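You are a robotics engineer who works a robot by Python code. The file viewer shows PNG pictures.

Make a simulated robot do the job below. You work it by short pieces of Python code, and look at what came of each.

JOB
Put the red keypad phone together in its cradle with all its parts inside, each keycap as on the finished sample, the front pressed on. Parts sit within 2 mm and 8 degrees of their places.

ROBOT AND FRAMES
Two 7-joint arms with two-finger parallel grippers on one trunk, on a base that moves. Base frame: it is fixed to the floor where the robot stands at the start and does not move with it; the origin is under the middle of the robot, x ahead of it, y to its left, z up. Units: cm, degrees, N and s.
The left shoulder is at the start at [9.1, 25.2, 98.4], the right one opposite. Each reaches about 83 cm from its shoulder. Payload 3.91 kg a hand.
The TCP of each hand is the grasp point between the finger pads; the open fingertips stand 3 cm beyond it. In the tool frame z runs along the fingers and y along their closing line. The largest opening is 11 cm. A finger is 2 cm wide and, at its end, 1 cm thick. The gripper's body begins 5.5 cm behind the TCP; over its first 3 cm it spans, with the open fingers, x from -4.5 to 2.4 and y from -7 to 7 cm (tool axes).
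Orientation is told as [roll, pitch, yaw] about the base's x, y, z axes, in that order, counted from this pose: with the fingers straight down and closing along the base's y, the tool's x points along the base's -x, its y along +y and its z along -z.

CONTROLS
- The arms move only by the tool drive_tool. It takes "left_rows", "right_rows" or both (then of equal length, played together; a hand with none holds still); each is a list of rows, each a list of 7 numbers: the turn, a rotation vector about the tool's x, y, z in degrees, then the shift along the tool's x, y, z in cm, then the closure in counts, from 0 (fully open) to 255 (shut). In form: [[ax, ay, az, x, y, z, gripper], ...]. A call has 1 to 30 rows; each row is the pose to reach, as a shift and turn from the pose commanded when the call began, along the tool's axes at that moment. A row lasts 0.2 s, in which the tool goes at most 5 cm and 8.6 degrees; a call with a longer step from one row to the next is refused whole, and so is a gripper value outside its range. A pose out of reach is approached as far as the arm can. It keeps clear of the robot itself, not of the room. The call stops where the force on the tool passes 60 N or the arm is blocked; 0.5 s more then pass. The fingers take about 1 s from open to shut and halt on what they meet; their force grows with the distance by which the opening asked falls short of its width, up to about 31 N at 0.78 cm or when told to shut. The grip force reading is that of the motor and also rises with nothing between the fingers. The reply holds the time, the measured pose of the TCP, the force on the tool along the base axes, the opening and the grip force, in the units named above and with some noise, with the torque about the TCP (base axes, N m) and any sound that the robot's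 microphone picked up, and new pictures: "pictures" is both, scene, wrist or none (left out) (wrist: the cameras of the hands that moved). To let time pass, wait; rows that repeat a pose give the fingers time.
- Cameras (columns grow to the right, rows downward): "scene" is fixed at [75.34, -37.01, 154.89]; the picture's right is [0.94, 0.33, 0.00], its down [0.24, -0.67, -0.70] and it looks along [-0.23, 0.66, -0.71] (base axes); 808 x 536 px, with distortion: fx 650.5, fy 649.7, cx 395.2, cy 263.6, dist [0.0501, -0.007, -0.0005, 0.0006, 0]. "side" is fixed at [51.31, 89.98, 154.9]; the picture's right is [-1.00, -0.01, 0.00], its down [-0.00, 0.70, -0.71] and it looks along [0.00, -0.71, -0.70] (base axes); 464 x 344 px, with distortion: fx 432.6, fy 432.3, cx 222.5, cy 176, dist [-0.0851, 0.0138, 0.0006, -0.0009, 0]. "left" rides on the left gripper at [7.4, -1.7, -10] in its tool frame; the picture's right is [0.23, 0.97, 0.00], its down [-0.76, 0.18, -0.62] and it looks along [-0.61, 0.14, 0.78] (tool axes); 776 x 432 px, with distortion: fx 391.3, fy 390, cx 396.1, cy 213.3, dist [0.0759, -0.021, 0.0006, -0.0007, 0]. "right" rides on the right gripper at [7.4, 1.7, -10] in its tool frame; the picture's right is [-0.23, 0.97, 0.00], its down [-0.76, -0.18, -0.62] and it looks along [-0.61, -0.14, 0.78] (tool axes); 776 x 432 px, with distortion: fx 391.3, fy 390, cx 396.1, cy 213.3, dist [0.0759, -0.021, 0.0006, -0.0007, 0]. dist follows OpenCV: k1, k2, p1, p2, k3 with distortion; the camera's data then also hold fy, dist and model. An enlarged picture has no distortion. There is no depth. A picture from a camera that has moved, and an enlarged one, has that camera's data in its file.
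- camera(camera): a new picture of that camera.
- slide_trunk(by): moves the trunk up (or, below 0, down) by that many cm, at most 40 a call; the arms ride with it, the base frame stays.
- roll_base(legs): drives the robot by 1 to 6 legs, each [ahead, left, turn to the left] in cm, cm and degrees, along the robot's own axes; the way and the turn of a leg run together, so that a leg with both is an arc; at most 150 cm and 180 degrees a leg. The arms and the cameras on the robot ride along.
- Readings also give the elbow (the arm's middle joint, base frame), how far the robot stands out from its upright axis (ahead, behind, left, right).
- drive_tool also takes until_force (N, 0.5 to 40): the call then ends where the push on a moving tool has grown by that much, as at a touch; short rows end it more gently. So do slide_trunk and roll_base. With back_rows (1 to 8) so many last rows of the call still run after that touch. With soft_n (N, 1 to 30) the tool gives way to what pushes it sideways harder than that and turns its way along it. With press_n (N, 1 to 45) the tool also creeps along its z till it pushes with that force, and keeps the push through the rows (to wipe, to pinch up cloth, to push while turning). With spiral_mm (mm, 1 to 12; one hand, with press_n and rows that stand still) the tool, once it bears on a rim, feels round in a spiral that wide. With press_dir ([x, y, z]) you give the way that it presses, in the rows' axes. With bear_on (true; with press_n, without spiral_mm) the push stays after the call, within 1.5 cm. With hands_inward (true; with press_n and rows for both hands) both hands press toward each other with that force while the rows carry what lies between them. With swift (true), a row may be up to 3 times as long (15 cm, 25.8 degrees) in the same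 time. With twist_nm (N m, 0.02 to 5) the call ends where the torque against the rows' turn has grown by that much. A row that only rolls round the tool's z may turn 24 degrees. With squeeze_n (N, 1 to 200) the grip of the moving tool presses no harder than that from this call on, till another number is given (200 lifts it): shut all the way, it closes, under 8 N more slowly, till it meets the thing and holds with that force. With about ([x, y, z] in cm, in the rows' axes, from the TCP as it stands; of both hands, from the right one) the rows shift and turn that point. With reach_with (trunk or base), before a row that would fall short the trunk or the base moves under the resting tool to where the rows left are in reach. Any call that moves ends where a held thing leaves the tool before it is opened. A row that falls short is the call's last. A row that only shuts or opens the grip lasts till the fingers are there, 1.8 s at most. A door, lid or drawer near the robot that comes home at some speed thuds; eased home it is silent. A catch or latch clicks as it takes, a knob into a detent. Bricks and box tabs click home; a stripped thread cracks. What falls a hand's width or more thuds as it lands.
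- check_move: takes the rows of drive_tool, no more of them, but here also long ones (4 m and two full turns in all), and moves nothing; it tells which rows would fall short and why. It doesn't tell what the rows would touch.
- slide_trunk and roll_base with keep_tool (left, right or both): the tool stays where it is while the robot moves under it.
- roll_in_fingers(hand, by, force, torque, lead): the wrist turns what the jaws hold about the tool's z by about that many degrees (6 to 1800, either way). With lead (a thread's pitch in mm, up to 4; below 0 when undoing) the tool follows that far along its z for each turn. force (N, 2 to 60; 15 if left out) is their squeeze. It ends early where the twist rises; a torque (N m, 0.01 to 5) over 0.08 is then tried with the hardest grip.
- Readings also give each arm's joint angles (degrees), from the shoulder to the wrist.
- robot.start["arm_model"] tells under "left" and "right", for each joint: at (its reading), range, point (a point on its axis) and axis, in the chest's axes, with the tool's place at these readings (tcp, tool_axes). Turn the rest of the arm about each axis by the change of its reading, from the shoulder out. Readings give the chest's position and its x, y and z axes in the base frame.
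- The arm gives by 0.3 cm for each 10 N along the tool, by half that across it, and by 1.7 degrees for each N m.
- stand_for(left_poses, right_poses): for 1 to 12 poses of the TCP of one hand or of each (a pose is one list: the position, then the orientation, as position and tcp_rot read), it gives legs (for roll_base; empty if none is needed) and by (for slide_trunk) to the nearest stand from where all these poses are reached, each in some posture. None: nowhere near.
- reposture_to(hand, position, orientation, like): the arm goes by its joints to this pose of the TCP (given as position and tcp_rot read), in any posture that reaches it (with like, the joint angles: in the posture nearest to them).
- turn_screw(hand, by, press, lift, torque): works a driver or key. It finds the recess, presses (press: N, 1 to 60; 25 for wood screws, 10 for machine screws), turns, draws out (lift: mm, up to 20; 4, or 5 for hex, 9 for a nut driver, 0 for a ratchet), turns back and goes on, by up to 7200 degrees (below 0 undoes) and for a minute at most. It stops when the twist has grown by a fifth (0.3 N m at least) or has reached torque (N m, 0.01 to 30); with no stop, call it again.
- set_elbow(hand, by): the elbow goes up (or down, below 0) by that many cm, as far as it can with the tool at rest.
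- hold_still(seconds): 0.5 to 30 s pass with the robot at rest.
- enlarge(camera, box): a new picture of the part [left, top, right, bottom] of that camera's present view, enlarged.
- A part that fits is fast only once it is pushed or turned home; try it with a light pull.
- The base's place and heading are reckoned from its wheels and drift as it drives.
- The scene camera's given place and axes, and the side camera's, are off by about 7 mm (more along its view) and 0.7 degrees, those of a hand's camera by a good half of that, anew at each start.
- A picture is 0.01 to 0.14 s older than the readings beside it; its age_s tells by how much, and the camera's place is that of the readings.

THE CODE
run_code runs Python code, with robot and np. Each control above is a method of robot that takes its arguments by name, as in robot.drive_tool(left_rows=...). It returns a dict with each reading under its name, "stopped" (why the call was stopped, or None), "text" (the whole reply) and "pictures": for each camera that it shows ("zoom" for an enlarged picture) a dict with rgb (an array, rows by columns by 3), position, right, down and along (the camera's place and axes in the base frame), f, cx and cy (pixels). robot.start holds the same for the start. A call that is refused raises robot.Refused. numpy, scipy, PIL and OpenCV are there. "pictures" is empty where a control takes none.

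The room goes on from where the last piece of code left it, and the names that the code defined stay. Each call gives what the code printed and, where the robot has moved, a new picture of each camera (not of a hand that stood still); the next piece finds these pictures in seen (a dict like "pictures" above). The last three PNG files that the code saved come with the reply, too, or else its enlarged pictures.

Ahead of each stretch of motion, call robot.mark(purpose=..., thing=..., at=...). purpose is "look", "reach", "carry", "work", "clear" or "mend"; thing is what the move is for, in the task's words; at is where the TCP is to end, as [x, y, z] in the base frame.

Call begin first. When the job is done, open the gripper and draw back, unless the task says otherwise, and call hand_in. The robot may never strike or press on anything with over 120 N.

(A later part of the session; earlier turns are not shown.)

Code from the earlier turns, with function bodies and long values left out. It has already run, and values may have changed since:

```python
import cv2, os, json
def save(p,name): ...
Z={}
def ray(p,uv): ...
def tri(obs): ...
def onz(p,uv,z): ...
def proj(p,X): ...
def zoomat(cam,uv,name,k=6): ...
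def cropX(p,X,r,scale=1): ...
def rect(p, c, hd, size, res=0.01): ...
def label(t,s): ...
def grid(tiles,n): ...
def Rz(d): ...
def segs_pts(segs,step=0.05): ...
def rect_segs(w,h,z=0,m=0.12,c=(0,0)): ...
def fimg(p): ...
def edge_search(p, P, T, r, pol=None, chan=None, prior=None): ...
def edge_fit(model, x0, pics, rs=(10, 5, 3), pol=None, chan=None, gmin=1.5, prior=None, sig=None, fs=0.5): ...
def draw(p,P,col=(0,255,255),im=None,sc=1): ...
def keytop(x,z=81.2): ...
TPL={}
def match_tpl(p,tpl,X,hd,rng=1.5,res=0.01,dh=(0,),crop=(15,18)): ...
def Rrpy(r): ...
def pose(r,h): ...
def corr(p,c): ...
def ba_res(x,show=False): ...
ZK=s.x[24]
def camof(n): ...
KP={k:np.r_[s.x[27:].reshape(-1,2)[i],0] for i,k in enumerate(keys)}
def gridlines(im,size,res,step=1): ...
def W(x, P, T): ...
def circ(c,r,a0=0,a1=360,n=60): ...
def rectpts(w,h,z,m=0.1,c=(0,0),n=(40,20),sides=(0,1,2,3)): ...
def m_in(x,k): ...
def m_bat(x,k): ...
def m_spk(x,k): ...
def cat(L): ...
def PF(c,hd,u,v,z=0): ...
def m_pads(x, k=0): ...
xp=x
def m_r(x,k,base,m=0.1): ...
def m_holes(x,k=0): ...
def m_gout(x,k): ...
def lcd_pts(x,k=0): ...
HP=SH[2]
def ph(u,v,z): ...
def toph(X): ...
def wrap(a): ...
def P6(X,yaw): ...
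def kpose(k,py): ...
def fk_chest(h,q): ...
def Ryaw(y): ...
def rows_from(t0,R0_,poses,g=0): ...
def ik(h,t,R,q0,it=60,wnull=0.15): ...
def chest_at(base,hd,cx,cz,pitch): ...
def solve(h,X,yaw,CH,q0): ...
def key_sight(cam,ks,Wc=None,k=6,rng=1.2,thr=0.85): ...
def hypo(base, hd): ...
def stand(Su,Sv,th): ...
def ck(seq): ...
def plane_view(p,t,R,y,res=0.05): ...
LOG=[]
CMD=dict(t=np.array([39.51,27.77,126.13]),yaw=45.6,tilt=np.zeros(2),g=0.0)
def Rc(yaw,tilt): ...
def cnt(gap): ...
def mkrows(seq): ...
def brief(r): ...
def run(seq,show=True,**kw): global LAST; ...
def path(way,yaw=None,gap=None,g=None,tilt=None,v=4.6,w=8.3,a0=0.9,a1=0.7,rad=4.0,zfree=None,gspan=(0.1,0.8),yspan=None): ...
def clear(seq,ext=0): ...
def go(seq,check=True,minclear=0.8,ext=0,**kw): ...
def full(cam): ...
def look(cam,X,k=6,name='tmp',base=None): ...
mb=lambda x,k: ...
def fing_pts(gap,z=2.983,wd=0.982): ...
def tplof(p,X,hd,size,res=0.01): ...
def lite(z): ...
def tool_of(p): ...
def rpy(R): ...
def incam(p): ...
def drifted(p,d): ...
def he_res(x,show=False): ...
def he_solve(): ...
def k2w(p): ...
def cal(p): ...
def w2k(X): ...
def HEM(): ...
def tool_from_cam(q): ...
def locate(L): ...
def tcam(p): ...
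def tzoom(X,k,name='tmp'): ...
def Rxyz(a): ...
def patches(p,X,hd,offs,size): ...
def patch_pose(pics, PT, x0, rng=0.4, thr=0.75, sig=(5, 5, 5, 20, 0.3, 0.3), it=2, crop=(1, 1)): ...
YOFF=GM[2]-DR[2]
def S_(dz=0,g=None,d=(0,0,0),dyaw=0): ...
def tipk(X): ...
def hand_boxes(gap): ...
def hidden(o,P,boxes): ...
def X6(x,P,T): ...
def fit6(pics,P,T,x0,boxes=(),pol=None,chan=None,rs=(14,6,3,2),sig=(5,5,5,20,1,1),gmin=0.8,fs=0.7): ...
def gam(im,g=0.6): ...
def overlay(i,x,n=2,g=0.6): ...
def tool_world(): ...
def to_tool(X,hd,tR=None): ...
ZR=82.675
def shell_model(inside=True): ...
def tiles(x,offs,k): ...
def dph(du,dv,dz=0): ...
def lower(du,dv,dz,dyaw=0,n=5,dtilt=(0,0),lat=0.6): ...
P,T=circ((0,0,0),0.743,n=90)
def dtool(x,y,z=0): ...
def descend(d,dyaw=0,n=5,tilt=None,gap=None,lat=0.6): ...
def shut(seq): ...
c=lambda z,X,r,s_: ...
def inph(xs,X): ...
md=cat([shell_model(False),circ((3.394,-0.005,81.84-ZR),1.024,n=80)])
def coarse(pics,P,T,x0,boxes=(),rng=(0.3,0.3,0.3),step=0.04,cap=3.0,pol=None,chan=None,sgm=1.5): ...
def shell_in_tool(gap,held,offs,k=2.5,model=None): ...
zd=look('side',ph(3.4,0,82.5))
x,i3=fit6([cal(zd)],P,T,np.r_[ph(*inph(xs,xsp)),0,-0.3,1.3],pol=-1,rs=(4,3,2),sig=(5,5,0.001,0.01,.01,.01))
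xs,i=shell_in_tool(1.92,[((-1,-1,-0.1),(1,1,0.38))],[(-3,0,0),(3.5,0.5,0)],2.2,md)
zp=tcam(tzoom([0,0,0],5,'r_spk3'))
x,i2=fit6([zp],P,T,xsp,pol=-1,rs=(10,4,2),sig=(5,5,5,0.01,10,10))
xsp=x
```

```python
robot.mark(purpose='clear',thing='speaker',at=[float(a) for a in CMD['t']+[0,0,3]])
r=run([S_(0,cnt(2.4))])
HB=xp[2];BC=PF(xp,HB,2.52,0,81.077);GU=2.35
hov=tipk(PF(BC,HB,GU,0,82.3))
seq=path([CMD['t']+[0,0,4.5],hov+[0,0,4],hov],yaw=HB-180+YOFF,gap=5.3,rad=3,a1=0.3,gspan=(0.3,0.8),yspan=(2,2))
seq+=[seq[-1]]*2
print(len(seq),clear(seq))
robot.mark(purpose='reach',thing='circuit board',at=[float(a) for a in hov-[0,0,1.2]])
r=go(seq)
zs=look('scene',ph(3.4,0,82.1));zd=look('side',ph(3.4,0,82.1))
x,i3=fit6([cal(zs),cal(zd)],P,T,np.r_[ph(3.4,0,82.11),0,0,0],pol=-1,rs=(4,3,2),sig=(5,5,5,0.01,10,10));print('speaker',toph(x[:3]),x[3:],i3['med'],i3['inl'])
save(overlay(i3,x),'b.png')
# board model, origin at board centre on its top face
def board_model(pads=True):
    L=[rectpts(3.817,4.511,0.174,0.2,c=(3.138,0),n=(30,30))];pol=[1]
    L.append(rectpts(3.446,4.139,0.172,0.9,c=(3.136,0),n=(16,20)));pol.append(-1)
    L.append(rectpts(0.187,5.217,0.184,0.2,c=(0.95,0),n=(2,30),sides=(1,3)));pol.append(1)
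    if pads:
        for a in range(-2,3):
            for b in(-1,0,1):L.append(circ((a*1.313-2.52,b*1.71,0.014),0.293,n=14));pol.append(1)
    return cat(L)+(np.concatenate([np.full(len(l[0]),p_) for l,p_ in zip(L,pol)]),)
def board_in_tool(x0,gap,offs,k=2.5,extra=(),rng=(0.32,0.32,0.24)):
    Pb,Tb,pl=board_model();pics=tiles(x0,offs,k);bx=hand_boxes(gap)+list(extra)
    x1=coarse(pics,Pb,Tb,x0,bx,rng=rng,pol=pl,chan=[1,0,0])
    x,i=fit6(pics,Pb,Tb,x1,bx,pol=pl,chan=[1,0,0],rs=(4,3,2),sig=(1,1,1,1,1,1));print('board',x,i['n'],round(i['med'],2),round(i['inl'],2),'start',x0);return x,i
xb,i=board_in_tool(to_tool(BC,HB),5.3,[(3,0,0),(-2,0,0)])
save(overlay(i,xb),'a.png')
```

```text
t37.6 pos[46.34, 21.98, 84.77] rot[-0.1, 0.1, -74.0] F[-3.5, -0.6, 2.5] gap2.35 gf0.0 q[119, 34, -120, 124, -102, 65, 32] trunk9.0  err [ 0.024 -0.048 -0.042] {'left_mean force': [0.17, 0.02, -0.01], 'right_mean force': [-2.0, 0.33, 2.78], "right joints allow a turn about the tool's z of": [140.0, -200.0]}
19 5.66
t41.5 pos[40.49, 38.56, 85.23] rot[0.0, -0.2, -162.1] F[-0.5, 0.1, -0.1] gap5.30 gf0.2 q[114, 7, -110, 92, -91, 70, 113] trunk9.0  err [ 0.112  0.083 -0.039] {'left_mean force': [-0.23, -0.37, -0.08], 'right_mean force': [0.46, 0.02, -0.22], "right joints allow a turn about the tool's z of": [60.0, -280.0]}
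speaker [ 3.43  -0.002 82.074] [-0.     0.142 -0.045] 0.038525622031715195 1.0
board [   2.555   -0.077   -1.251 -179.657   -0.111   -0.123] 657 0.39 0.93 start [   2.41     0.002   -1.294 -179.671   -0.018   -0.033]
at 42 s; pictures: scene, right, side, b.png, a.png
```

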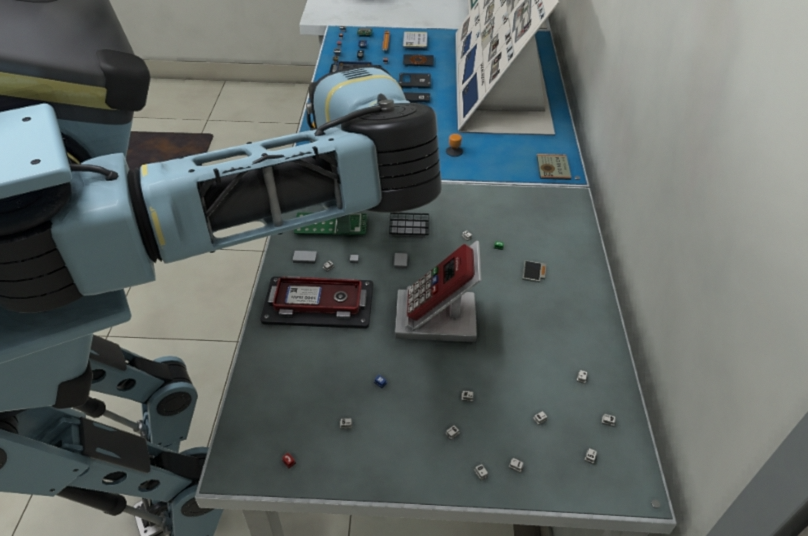

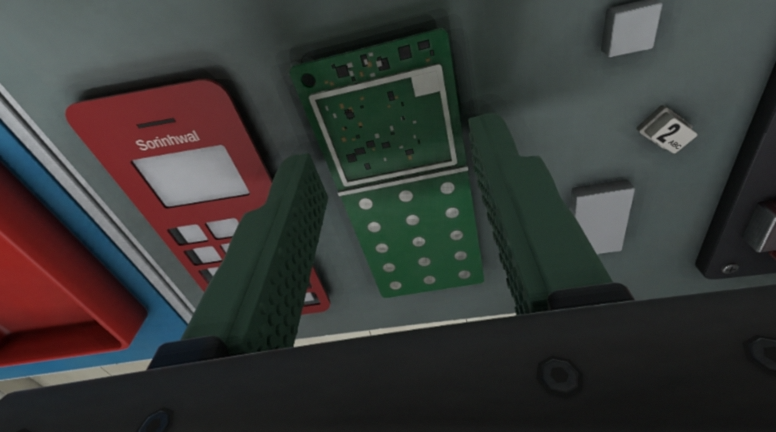

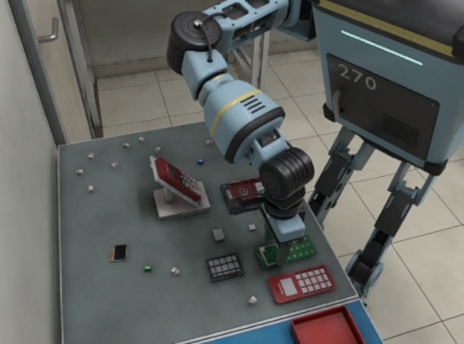

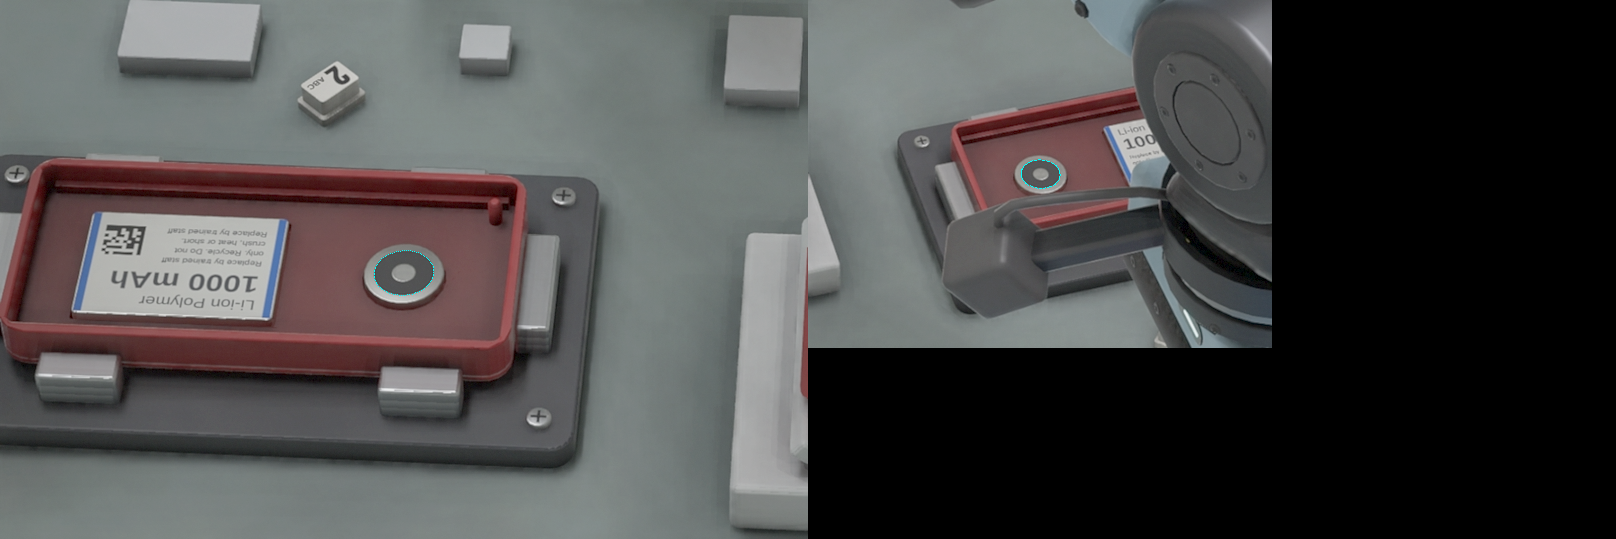

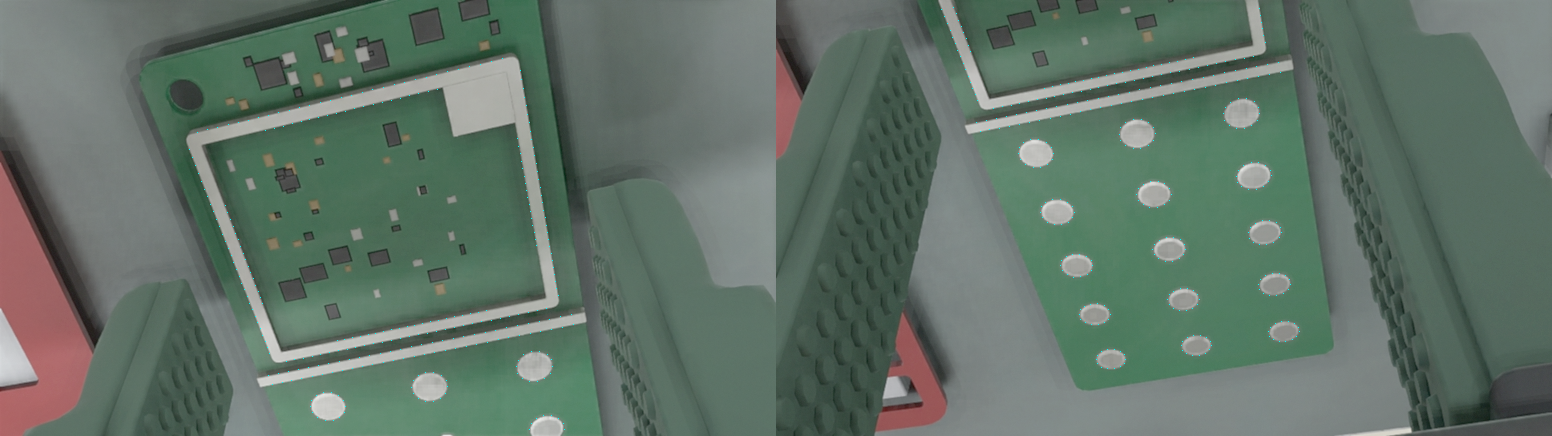

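```python
def pt6(x,p): return X6(x,np.array([p],float),np.zeros((1,3)))[0][0]
g_=pt6(xb,[GU,0,0]);print(g_)
seq=descend(dtool(g_[0],g_[1],g_[2]+0.035),dyaw=wrap(xb[3]+180),n=5);seq+=[seq[-1]]
robot.mark(purpose='reach',thing='circuit board',at=[float(a) for a in seq[-1][0]])
r=run(seq)
xb,i=board_in_tool(np.array([GU,0,-0.035,-180,0,0]),5.3,[(3,0,0),(-2,0,0)]);print(pt6(xb,[GU,0,0]))
```

```text
[ 0.205 -0.091 -1.246]
t43.0 pos[40.21, 38.66, 84.13] rot[-0.1, -0.2, -161.5] F[-0.4, 0.0, -0.1] gap5.30 gf0.1 q[112, 6, -111, 91, -92, 69, 112] trunk9.0  err [0.055 0.159 0.072] {"right joints allow a turn about the tool's z of": [60.0, -280.0]}
board [   2.316    0.097   -0.107 -180.132   -0.129   -0.076] 653 0.41 0.92 start [   2.35     0.      -0.035 -180.       0.       0.   ]
[-0.034  0.103 -0.103]
at 43 s; pictures: scene, right, side, 270_zoom.png, 271_zoom.png
```

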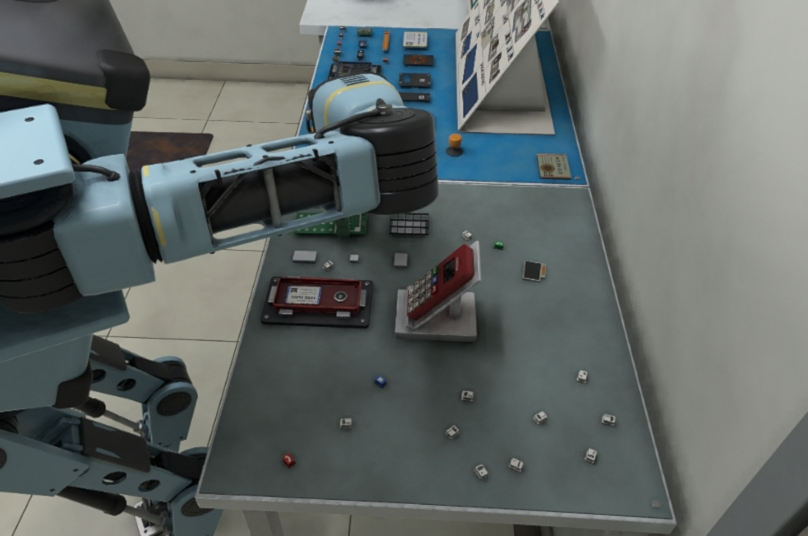

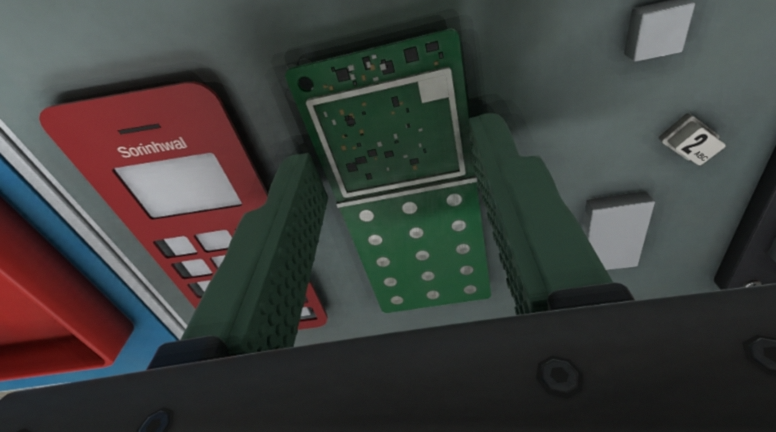

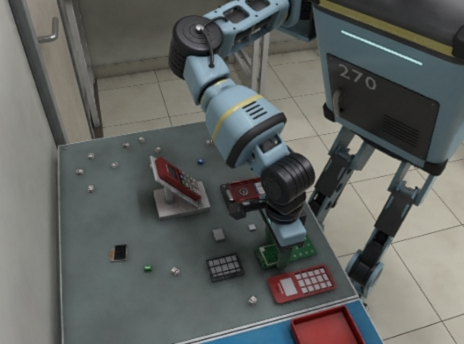

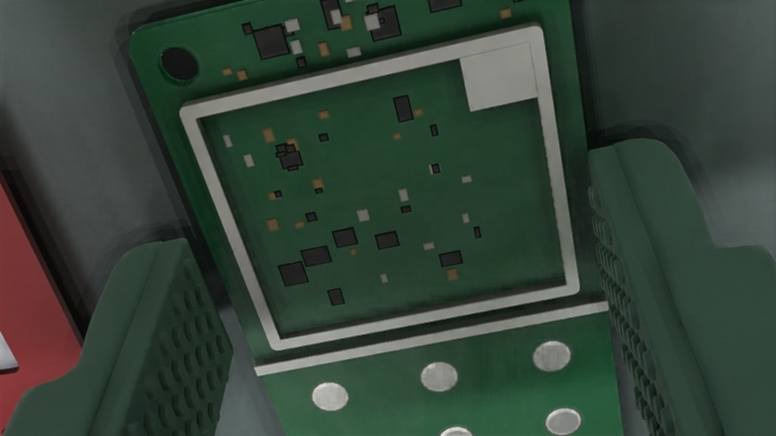

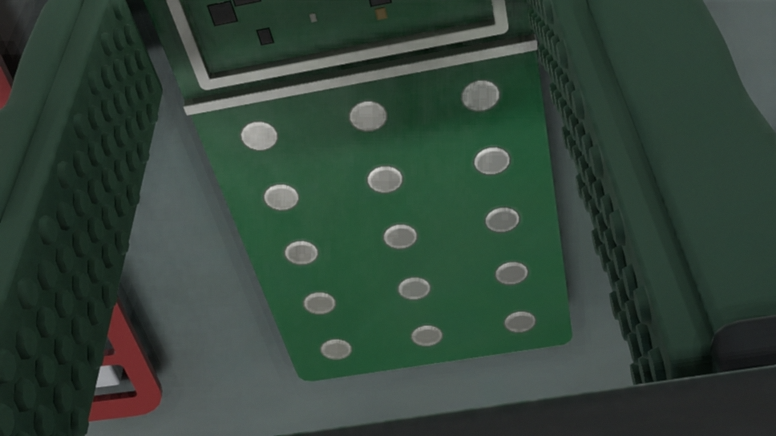

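```python
g_=pt6(xb,[GU,0,0])
seq=descend(dtool(g_[0],g_[1],g_[2]+0.025),dyaw=wrap(xb[3]+180),n=2,lat=1)
robot.mark(purpose='reach',thing='circuit board',at=[float(a) for a in seq[-1][0]])
r=run(seq)
xb,i=board_in_tool(np.array([GU,0,-0.035,-180,0,0]),5.3,[(3,0,0),(-2,0,0)]);g_=pt6(xb,[GU,0,0]);print(g_)
if -0.06<g_[2]<0.0 and abs(g_[1])<0.08:
    r=run([S_(0,255)],squeeze_n=12)
    xb,i=board_in_tool(np.array([GU,0,-0.035,-180,0,0]),4.45,[(3,0,0),(-2,0,0)]);print(pt6(xb,[GU,0,0]))
save(overlay(i,xb),'a.png')
```

```text
t43.6 pos[40.27, 38.46, 83.93] rot[-0.1, -0.2, -161.5] F[0.1, 0.4, -0.2] gap5.29 gf0.0 q[112, 6, -111, 91, -92, 69, 112] trunk9.0  err [ 0.05   0.046 -0.05 ] {"right joints allow a turn about the tool's z of": [60.0, -280.0]}
board [   2.307    0.014    0.208 -180.463    5.98    -0.259] 626 0.4 0.91 start [   2.35     0.      -0.035 -180.       0.       0.   ]
[-0.043  0.033  0.218]
at 44 s; pictures: scene, side, a.png
```

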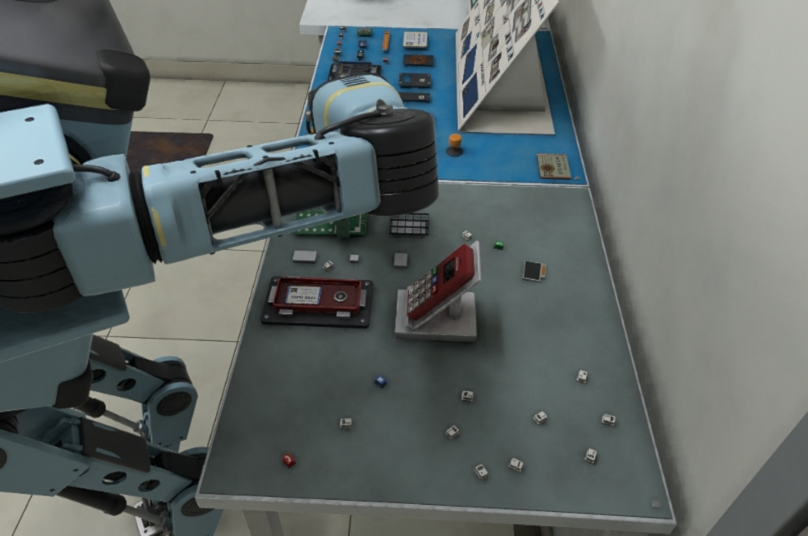

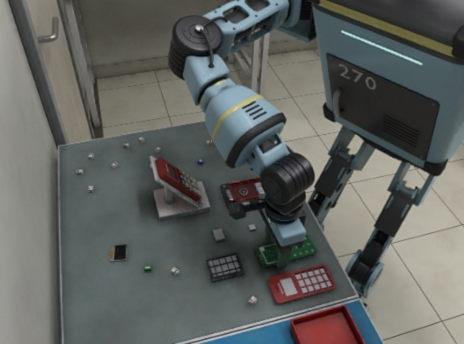

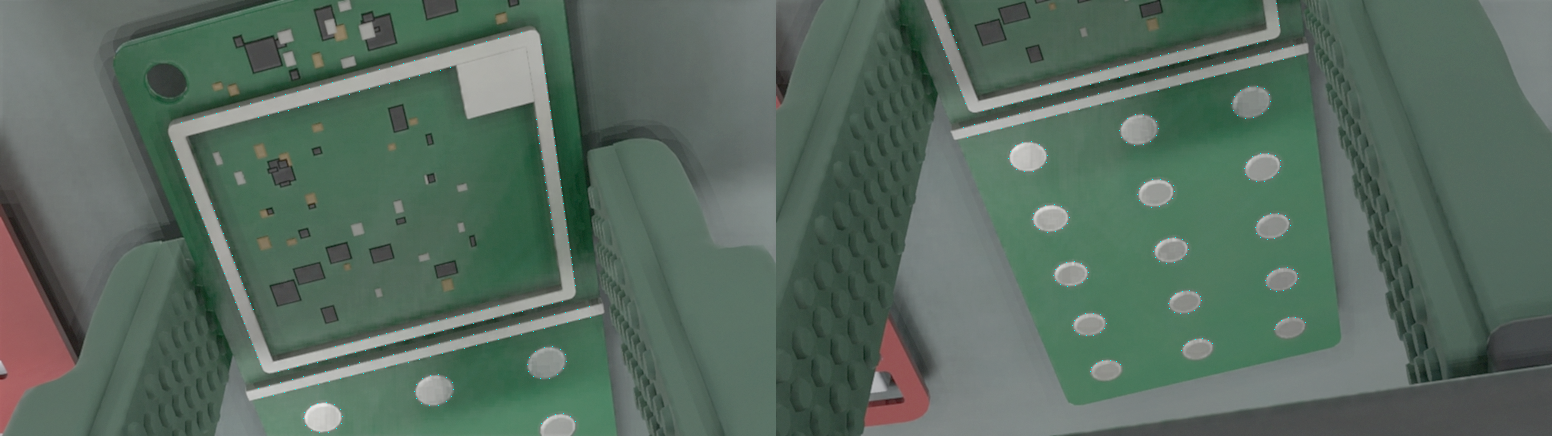

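```python
robot.mark(purpose='mend',thing='circuit board',at=[float(a) for a in CMD['t']+[0,0,0.2]])
r=run([S_(0.07,cnt(5.5)),S_(0.15,cnt(5.7)),S_(0.2,cnt(5.7))])
xb,i=board_in_tool(np.array([GU,0,-0.17,-180,0,0]),5.7,[(3,0,0),(-2,0,0)]);g_=pt6(xb,[GU,0,0]);print(g_)
save(overlay(i,xb),'a.png')
for c,r in LOG[-8:]:print(c['t'],r['chest position'],r['right_joint angles'],r['right_elbow'])
```

```text
t44.6 pos[40.12, 38.46, 84.15] rot[-0.1, -0.2, -161.5] F[0.7, -0.2, 0.1] gap5.68 gf0.1 q[113, 6, -111, 91, -92, 69, 113] trunk9.0  err [-0.1    0.046 -0.03 ] {"right joints allow a turn about the tool's z of": [60.0, -280.0]}
board [   2.29    -0.022   -0.11  -180.597   -0.123   -0.094] 648 0.39 0.93 start [   2.35    0.     -0.17 -180.      0.      0.  ]
[-0.06   0.002 -0.106]
[46.28  22.008 85.412] [13.55, 8.07, 116.78] [119.8, 34.2, -118.9, 124.9, -101.8, 66.2, 31.9] [64.91, 0.77, 117.2]
[46.274 22.1   84.912] [13.54, 8.07, 116.78] [119.2, 33.8, -119.0, 124.3, -102.3, 66.0, 32.0] [64.96, 1.16, 116.76]
[46.316 22.028 84.812] [13.59, 8.08, 117.2] [118.8, 33.6, -119.9, 123.8, -102.6, 65.1, 31.8] [65.02, 1.18, 116.95]
[46.316 22.028 84.812] [13.57, 8.06, 117.19] [118.8, 33.7, -119.9, 123.8, -102.5, 65.0, 31.6] [65.02, 1.18, 116.95]
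[40.378 38.477 85.269] [13.5, 7.95, 117.05] [113.7, 7.0, -110.2, 91.8, -91.0, 69.6, 112.7] [57.37, 14.78, 114.93]
[40.155 38.501 84.058] [13.5, 7.95, 117.05] [112.5, 6.2, -110.8, 90.8, -92.0, 68.9, 112.4] [56.83, 14.91, 114.36]
[40.22  38.414 83.98 ] [13.5, 7.95, 117.05] [112.4, 6.4, -111.0, 91.1, -92.2, 68.7, 112.5] [57.1, 15.07, 114.14]
[40.22  38.414 84.18 ] [13.5, 7.95, 117.05] [112.6, 6.5, -110.9, 91.2, -92.1, 68.8, 112.6] [56.97, 15.2, 114.05]
at 45 s; pictures: scene, right, side, a.png
```

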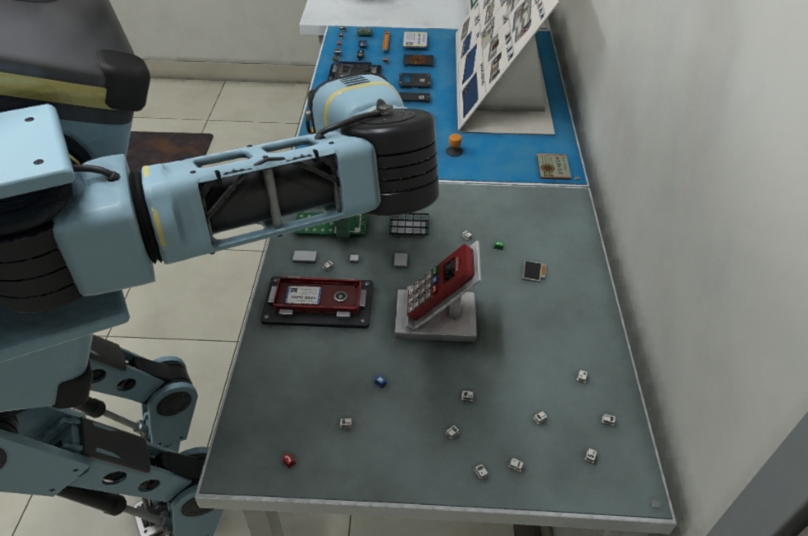

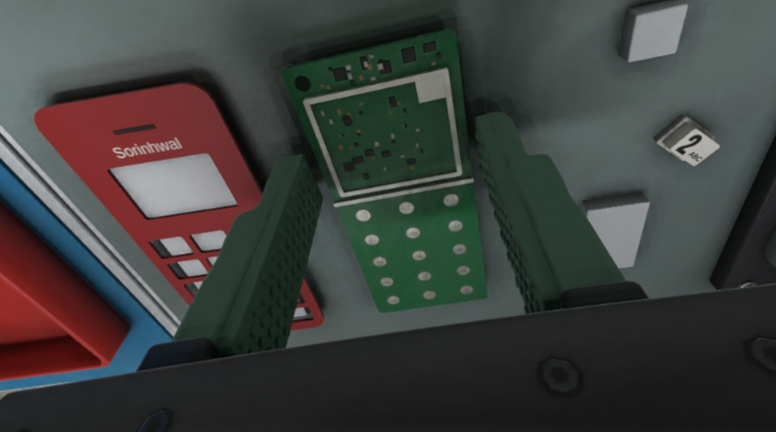

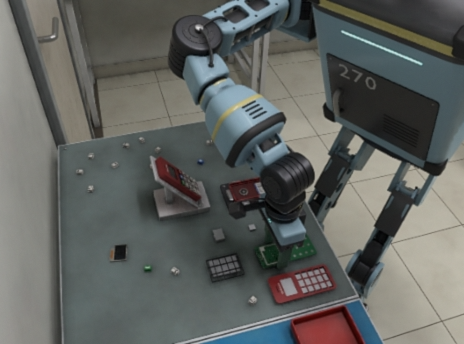

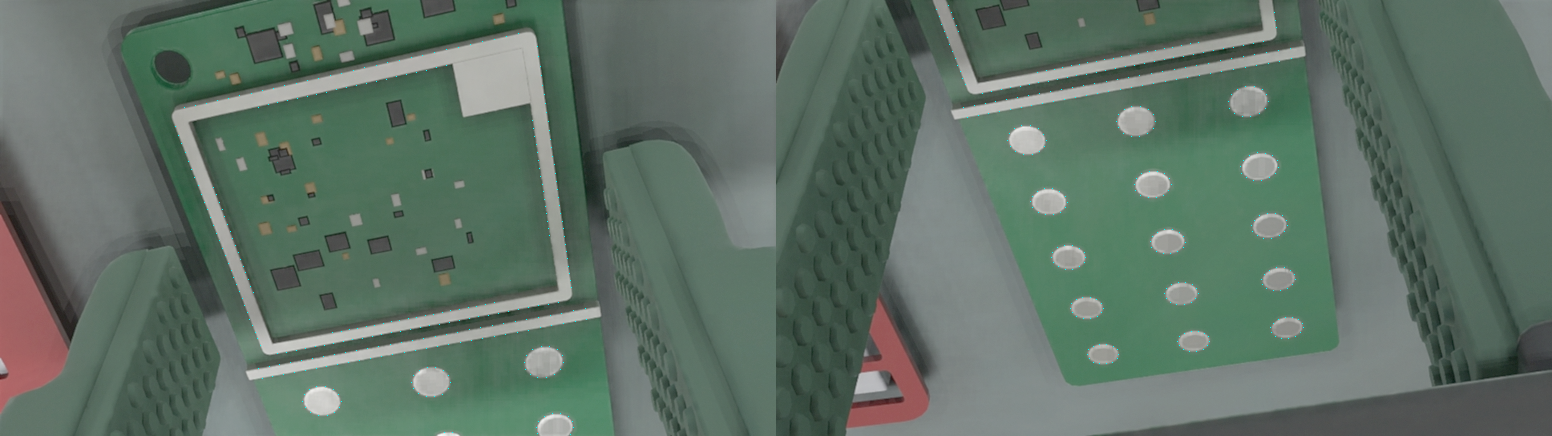

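```python
import io,contextlib
def quiet(f,*a,**k):
    with contextlib.redirect_stdout(io.StringIO()): return f(*a,**k)
for k in range(3):
    r=robot.hold_still(seconds=0.5);LAST=r
    xb,i=quiet(board_in_tool,xb,5.7,[(3,0,0),(-2,0,0)],rng=(0.12,0.12,0.12));print(r['time_s'],pt6(xb,[GU,0,0]),xb[3:],r['right_position'],r['chest position'],r['right_joint angles'])
```

```text
45.1 [-0.049  0.005 -0.108] [-180.596   -0.113   -0.087] [40.13, 38.46, 84.15] [13.5, 7.95, 117.05] [112.6, 6.5, -110.9, 91.2, -92.1, 68.8, 112.6]
45.6 [-0.052  0.006 -0.106] [-180.599   -0.111   -0.091] [40.12, 38.46, 84.15] [13.5, 7.95, 117.05] [112.6, 6.5, -110.9, 91.2, -92.1, 68.8, 112.6]
46.1 [-0.056  0.007 -0.104] [-180.602   -0.115   -0.092] [40.12, 38.46, 84.15] [13.5, 7.95, 117.05] [112.6, 6.5, -110.9, 91.2, -92.1, 68.8, 112.6]
at 46 s; pictures: scene, side, 286_zoom.png, 288_zoom.png, 289_zoom.png
```

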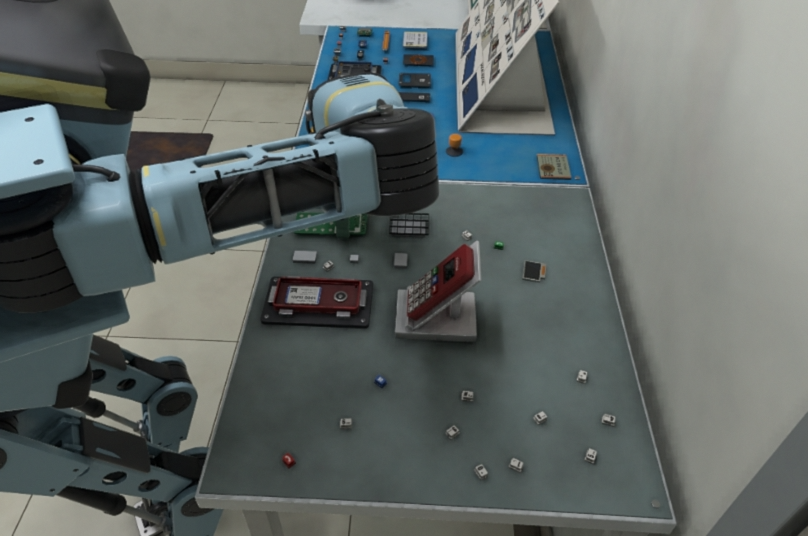

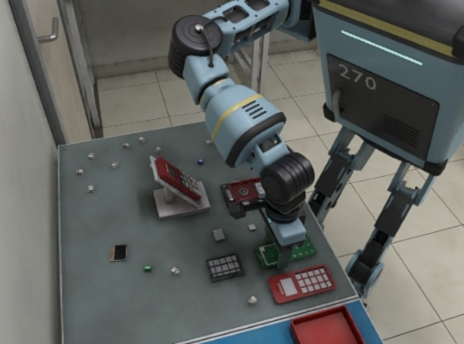

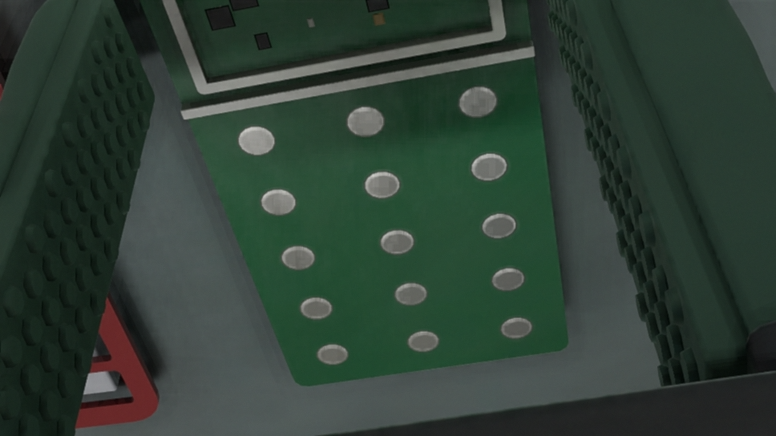

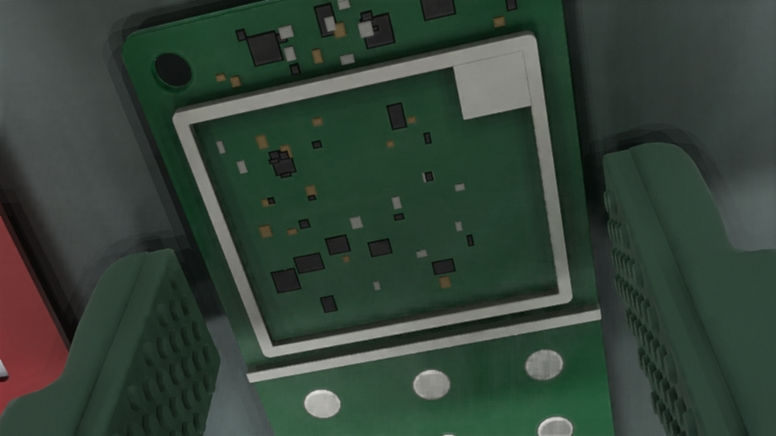

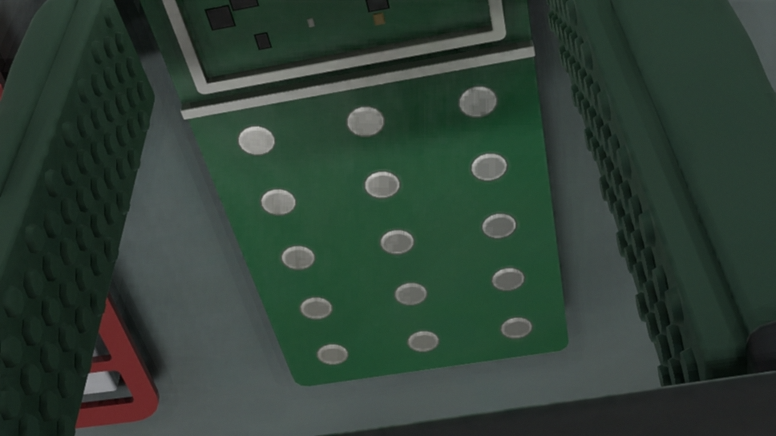

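```python
robot.mark(purpose='reach',thing='circuit board',at=[float(a) for a in CMD['t']+[0,0,-0.16]])
g=cnt(4.85)
r=run([S_(0,g),S_(-0.08,g,dyaw=-0.4),S_(-0.16,g,dyaw=-0.5)])
xb,i=board_in_tool(xb+[0,0,0.1,0.5,0,0],4.85,[(3,0,0),(-2,0,0)],rng=(0.2,0.2,0.2));g_=pt6(xb,[GU,0,0]);print(g_)
if -0.045<g_[2]<0.03 and abs(g_[1])<0.12 and abs(xb[4])<0.6:
    r=run([S_(0,255)],squeeze_n=12)
    xb,i=board_in_tool(xb,4.45,[(3,0,0),(-2,0,0)],rng=(0.2,0.2,0.2));print(pt6(xb,[GU,0,0]))
save(overlay(i,xb),'a.png')
```

```text
t47.6 pos[40.32, 38.37, 84.05] rot[-0.1, -0.1, -162.0] F[0.1, 0.3, 1.4] gap4.91 gf1.0 q[112, 7, -111, 91, -92, 69, 113] trunk9.0  err [ 0.1   -0.044  0.03 ] {"right joints allow a turn about the tool's z of": [60.0, -280.0]}
board [   2.301    0.171    0.132 -180.017    4.709   -0.213] 600 0.41 0.9 start [   2.294   -0.018   -0.008 -180.102   -0.115   -0.092]
[-0.049  0.172  0.14 ]
at 48 s; pictures: scene, right, side, a.png
```

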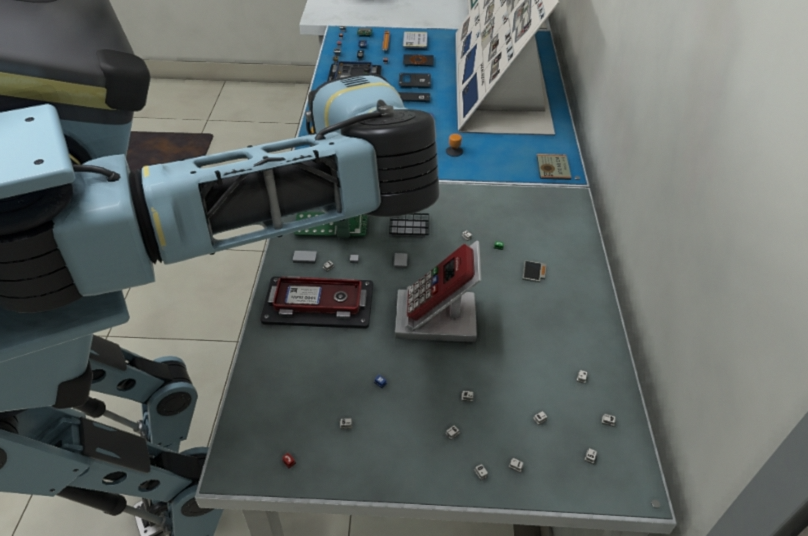

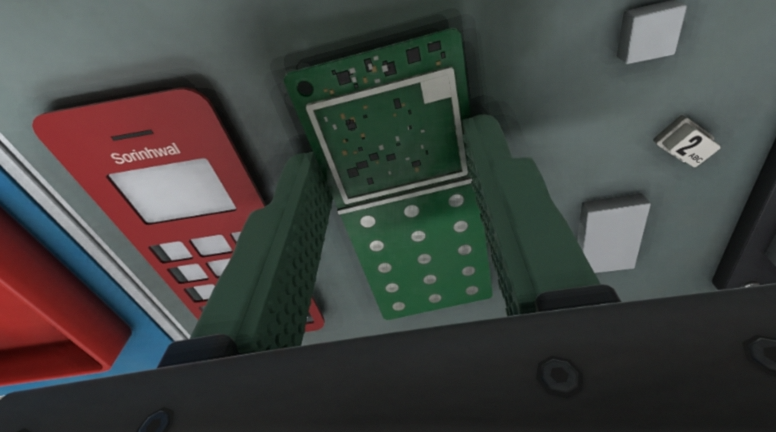

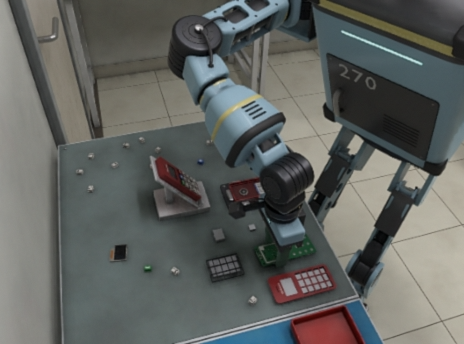

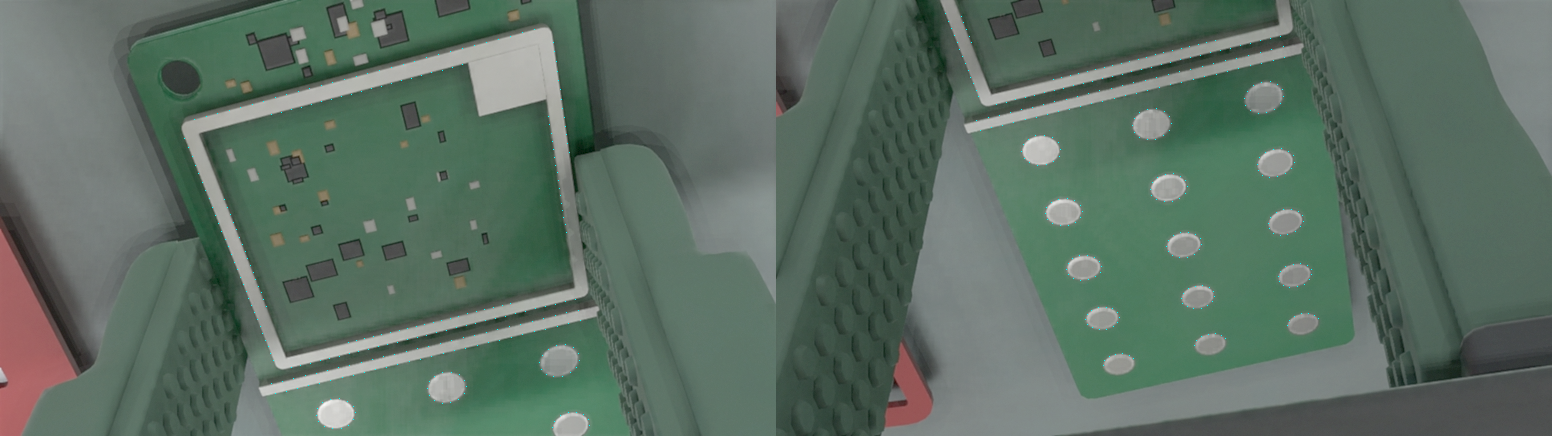

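```python
ims=[]
for sg in(-1,1):
    z=tcam(tzoom([0,sg*2.5,0],6));ims.append(gam(z['rgb'],0.5))
Xg_=PF(BC,HB,GU,0,81.1)
zs=look('scene',Xg_);zd=look('side',Xg_)
ims+=[gam(cropX(cal(zs),Xg_,150,2.5)),gam(cropX(cal(zd),Xg_,125,3))]
save(grid(ims,2),'a.png');print(LAST['text'])
```

```text
time_s: 47.6
left_position: [8.93, 53.56, 130.44]
left_tcp_rot: [0.1, -0.1, 45.7]
left_ft_force: [0.4, 0.8, -0.4]
left_ft_torque: [0.03, -0.01, 0.0]
left_finger_gap: 11.0
left_grip_force: 0.1
left_joint angles: [27.4, 133.0, 29.2, 103.7, 141.2, -103.4, 30.8]
left_elbow: [-18.76, 43.95, 140.05]
right_position: [40.32, 38.37, 84.05]
right_tcp_rot: [-0.1, -0.1, -162.0]
right_ft_force: [0.1, 0.3, 1.4]
right_ft_torque: [-0.03, 0.03, 0.01]
right_finger_gap: 4.91
right_grip_force: 1.0
right_joint angles: [112.5, 6.6, -110.9, 91.1, -92.2, 68.8, 113.0]
right_elbow: [56.97, 15.2, 114.05]
right joints allow a turn about the tool's z of: [60.0, -280.0]
trunk travel left (down, up): [-42.4, 9.0]
robot x, y, heading: [10.48, 5.49, 45.7]
stands out: [52.6, 28.0, 56.6, 32.7]
chest position: [13.49, 7.94, 117.05]
chest axes: [[0.6373, 0.6524, -0.4101], [-0.7153, 0.6988, 0.0], [0.2865, 0.2933, 0.9121]]
at 48 s; pictures: a.png
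```

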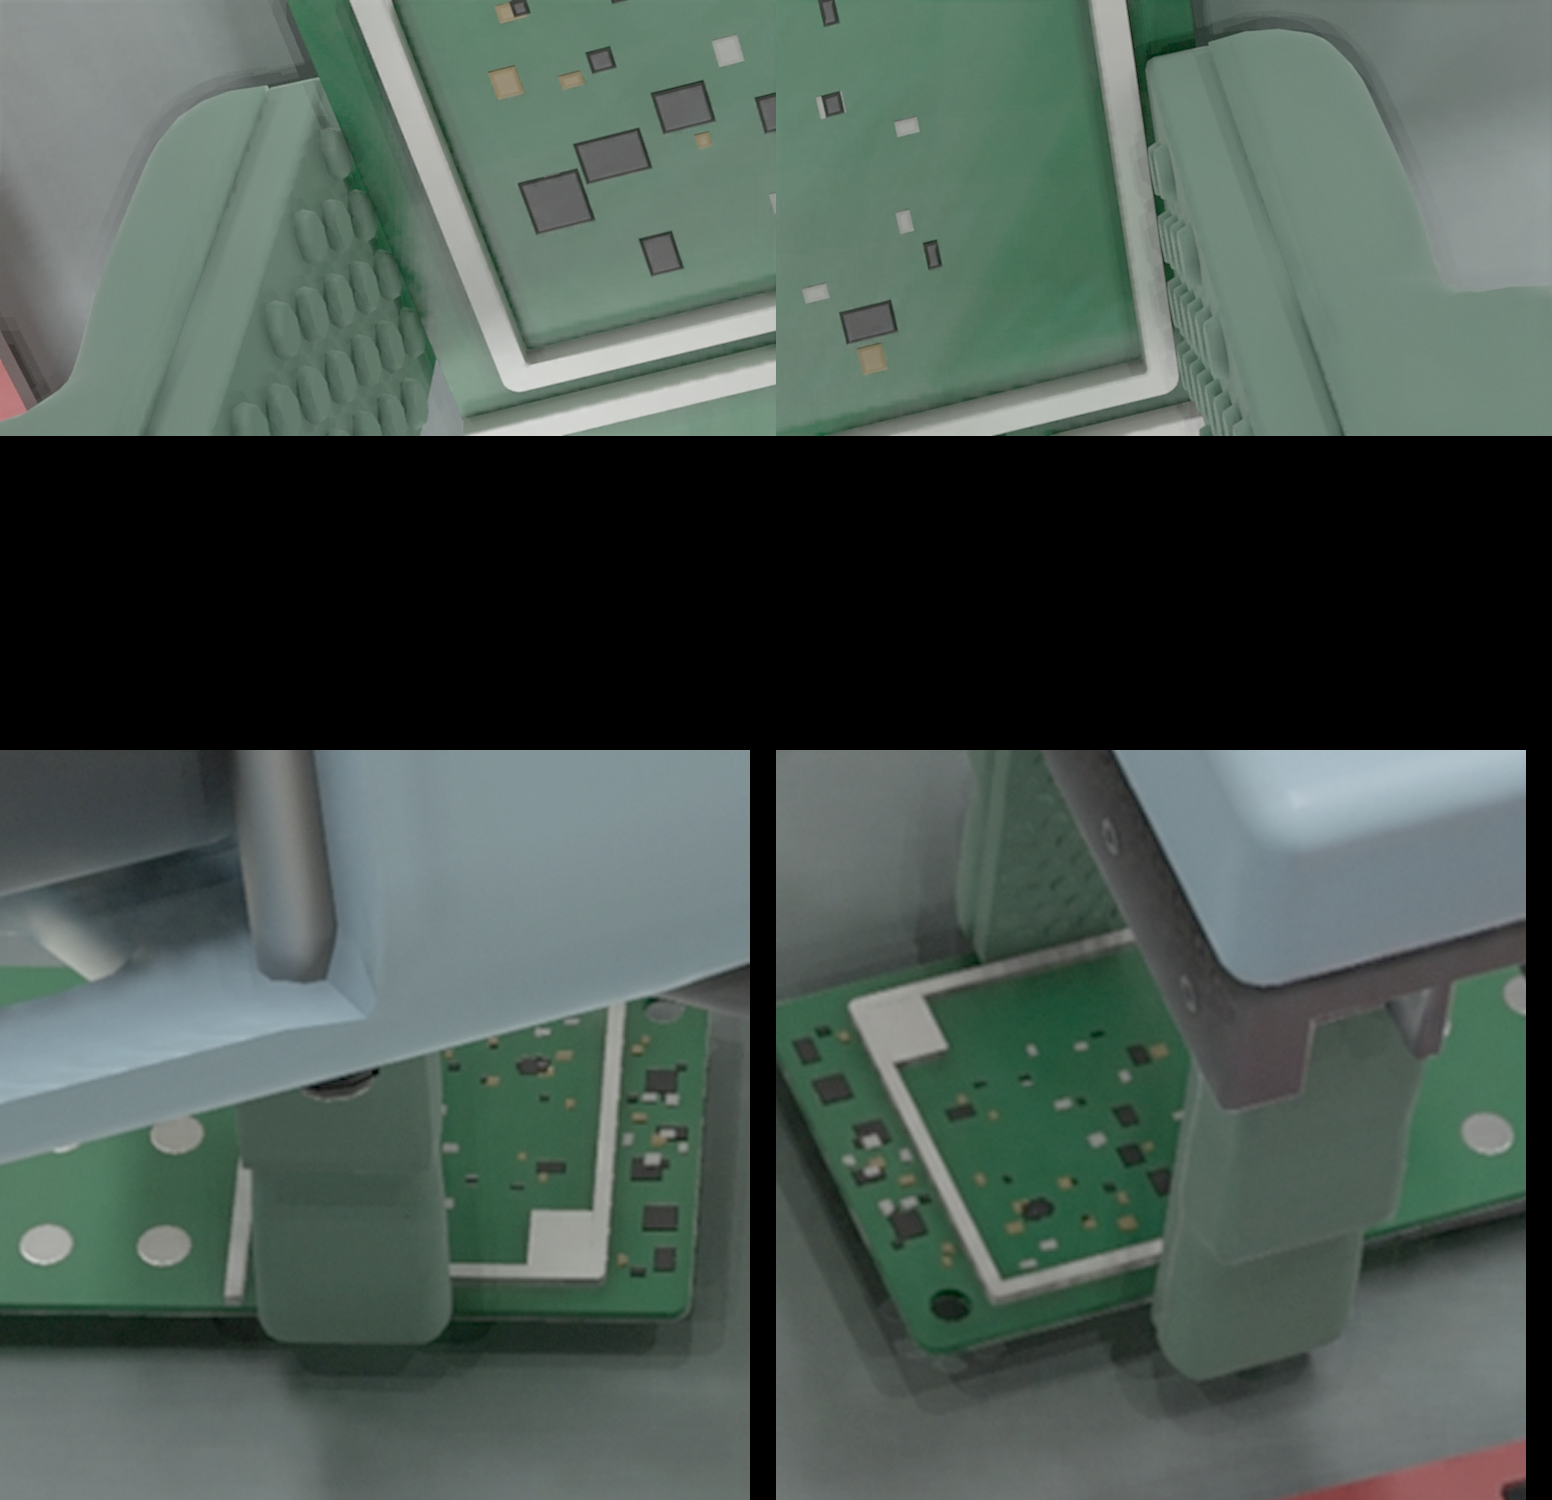

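```python
p=tcam(Z['r_bat4'])
# battery side face: bottom edge of the near side
xx,ii=edge_fit(lambda x,k:X6(np.array([0.017,0.002,0.294,-89.856,0.265,0.089]),*rectpts(4.993,3.365,-x[0],0.4,sides=(0,))),[0.45],[p],rs=(8,4,2));print('battery thickness',xx,ii['med'])
def side_view(p,c,ex,size,res=0.004):
    w,h=int(size[0]/res),int(size[1]/res);gx,gz=np.meshgrid((np.arange(w)-(w-1)/2)*res,-(np.arange(h)-(h-1)/2)*res)
    Pp=np.asarray(c,float)+gx[...,None]*np.asarray(ex,float)+gz[...,None]*np.array([0,0,1.]);uv=proj(p,Pp.reshape(-1,3)).reshape(h,w,2).astype(np.float32)
    return gridlines(gam(cv2.remap(p['rgb'],uv[...,0],uv[...,1],cv2.INTER_CUBIC)),0,res,0.25)
ims=[side_view(p,[0.017-1.683,0,0.294],[0,1,0],(2.5,1.6))]
k='#';pk=cal('rightk_#');x_=KP[k]
s_,Yk,h=match_tpl(cal(Z['sk_4']),TPL['4'],np.r_[KP['4'][:2],ZK],KP['4'][2])
for n,k,o,e in [('sk_7','7',(0,0.55),0),('sk_4','4',(0,0.55),0),('sidek_4','4',(0,-0.55),0),('sk_green','green',(0,0.55),0)]:
    ims.append(side_view(cal(n),np.r_[KP[k][:2],ZK-0.5]+Rz(KP[k][2])@[o[0],o[1],0],Rz(KP[k][2])[:,0],(2.5,1.6)))
save(grid(ims,3),'a.png')
robot.mark(purpose='mend',thing='circuit board',at=[float(a) for a in CMD['t']+[0,0,0.4]])
r=run([S_(0.05,cnt(5.6)),S_(0.25,cnt(5.6)),S_(0.42,cnt(5.6))])
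xb,i=board_in_tool(np.array([GU,0.17,-0.33,-180,0,0]),5.6,[(3,0,0),(-2,0,0)]);g_=pt6(xb,[GU,0,0]);print(g_)
```

```text
battery thickness [0.489] 0.06482450464946143
t48.8 pos[40.3, 38.49, 84.34] rot[-0.1, -0.1, -162.0] F[0.4, -1.0, -0.4] gap5.55 gf0.1 q[113, 6, -111, 91, -92, 69, 113] trunk9.0  err [ 0.08   0.076 -0.1  ] {"right joints allow a turn about the tool's z of": [60.0, -280.0]}
board [   2.267    0.343   -0.372 -180.954   -0.064   -0.081] 654 0.43 0.93 start [   2.35    0.17   -0.33 -180.      0.      0.  ]
[-0.083  0.382 -0.369]
at 49 s; pictures: scene, right, side, a.png
```

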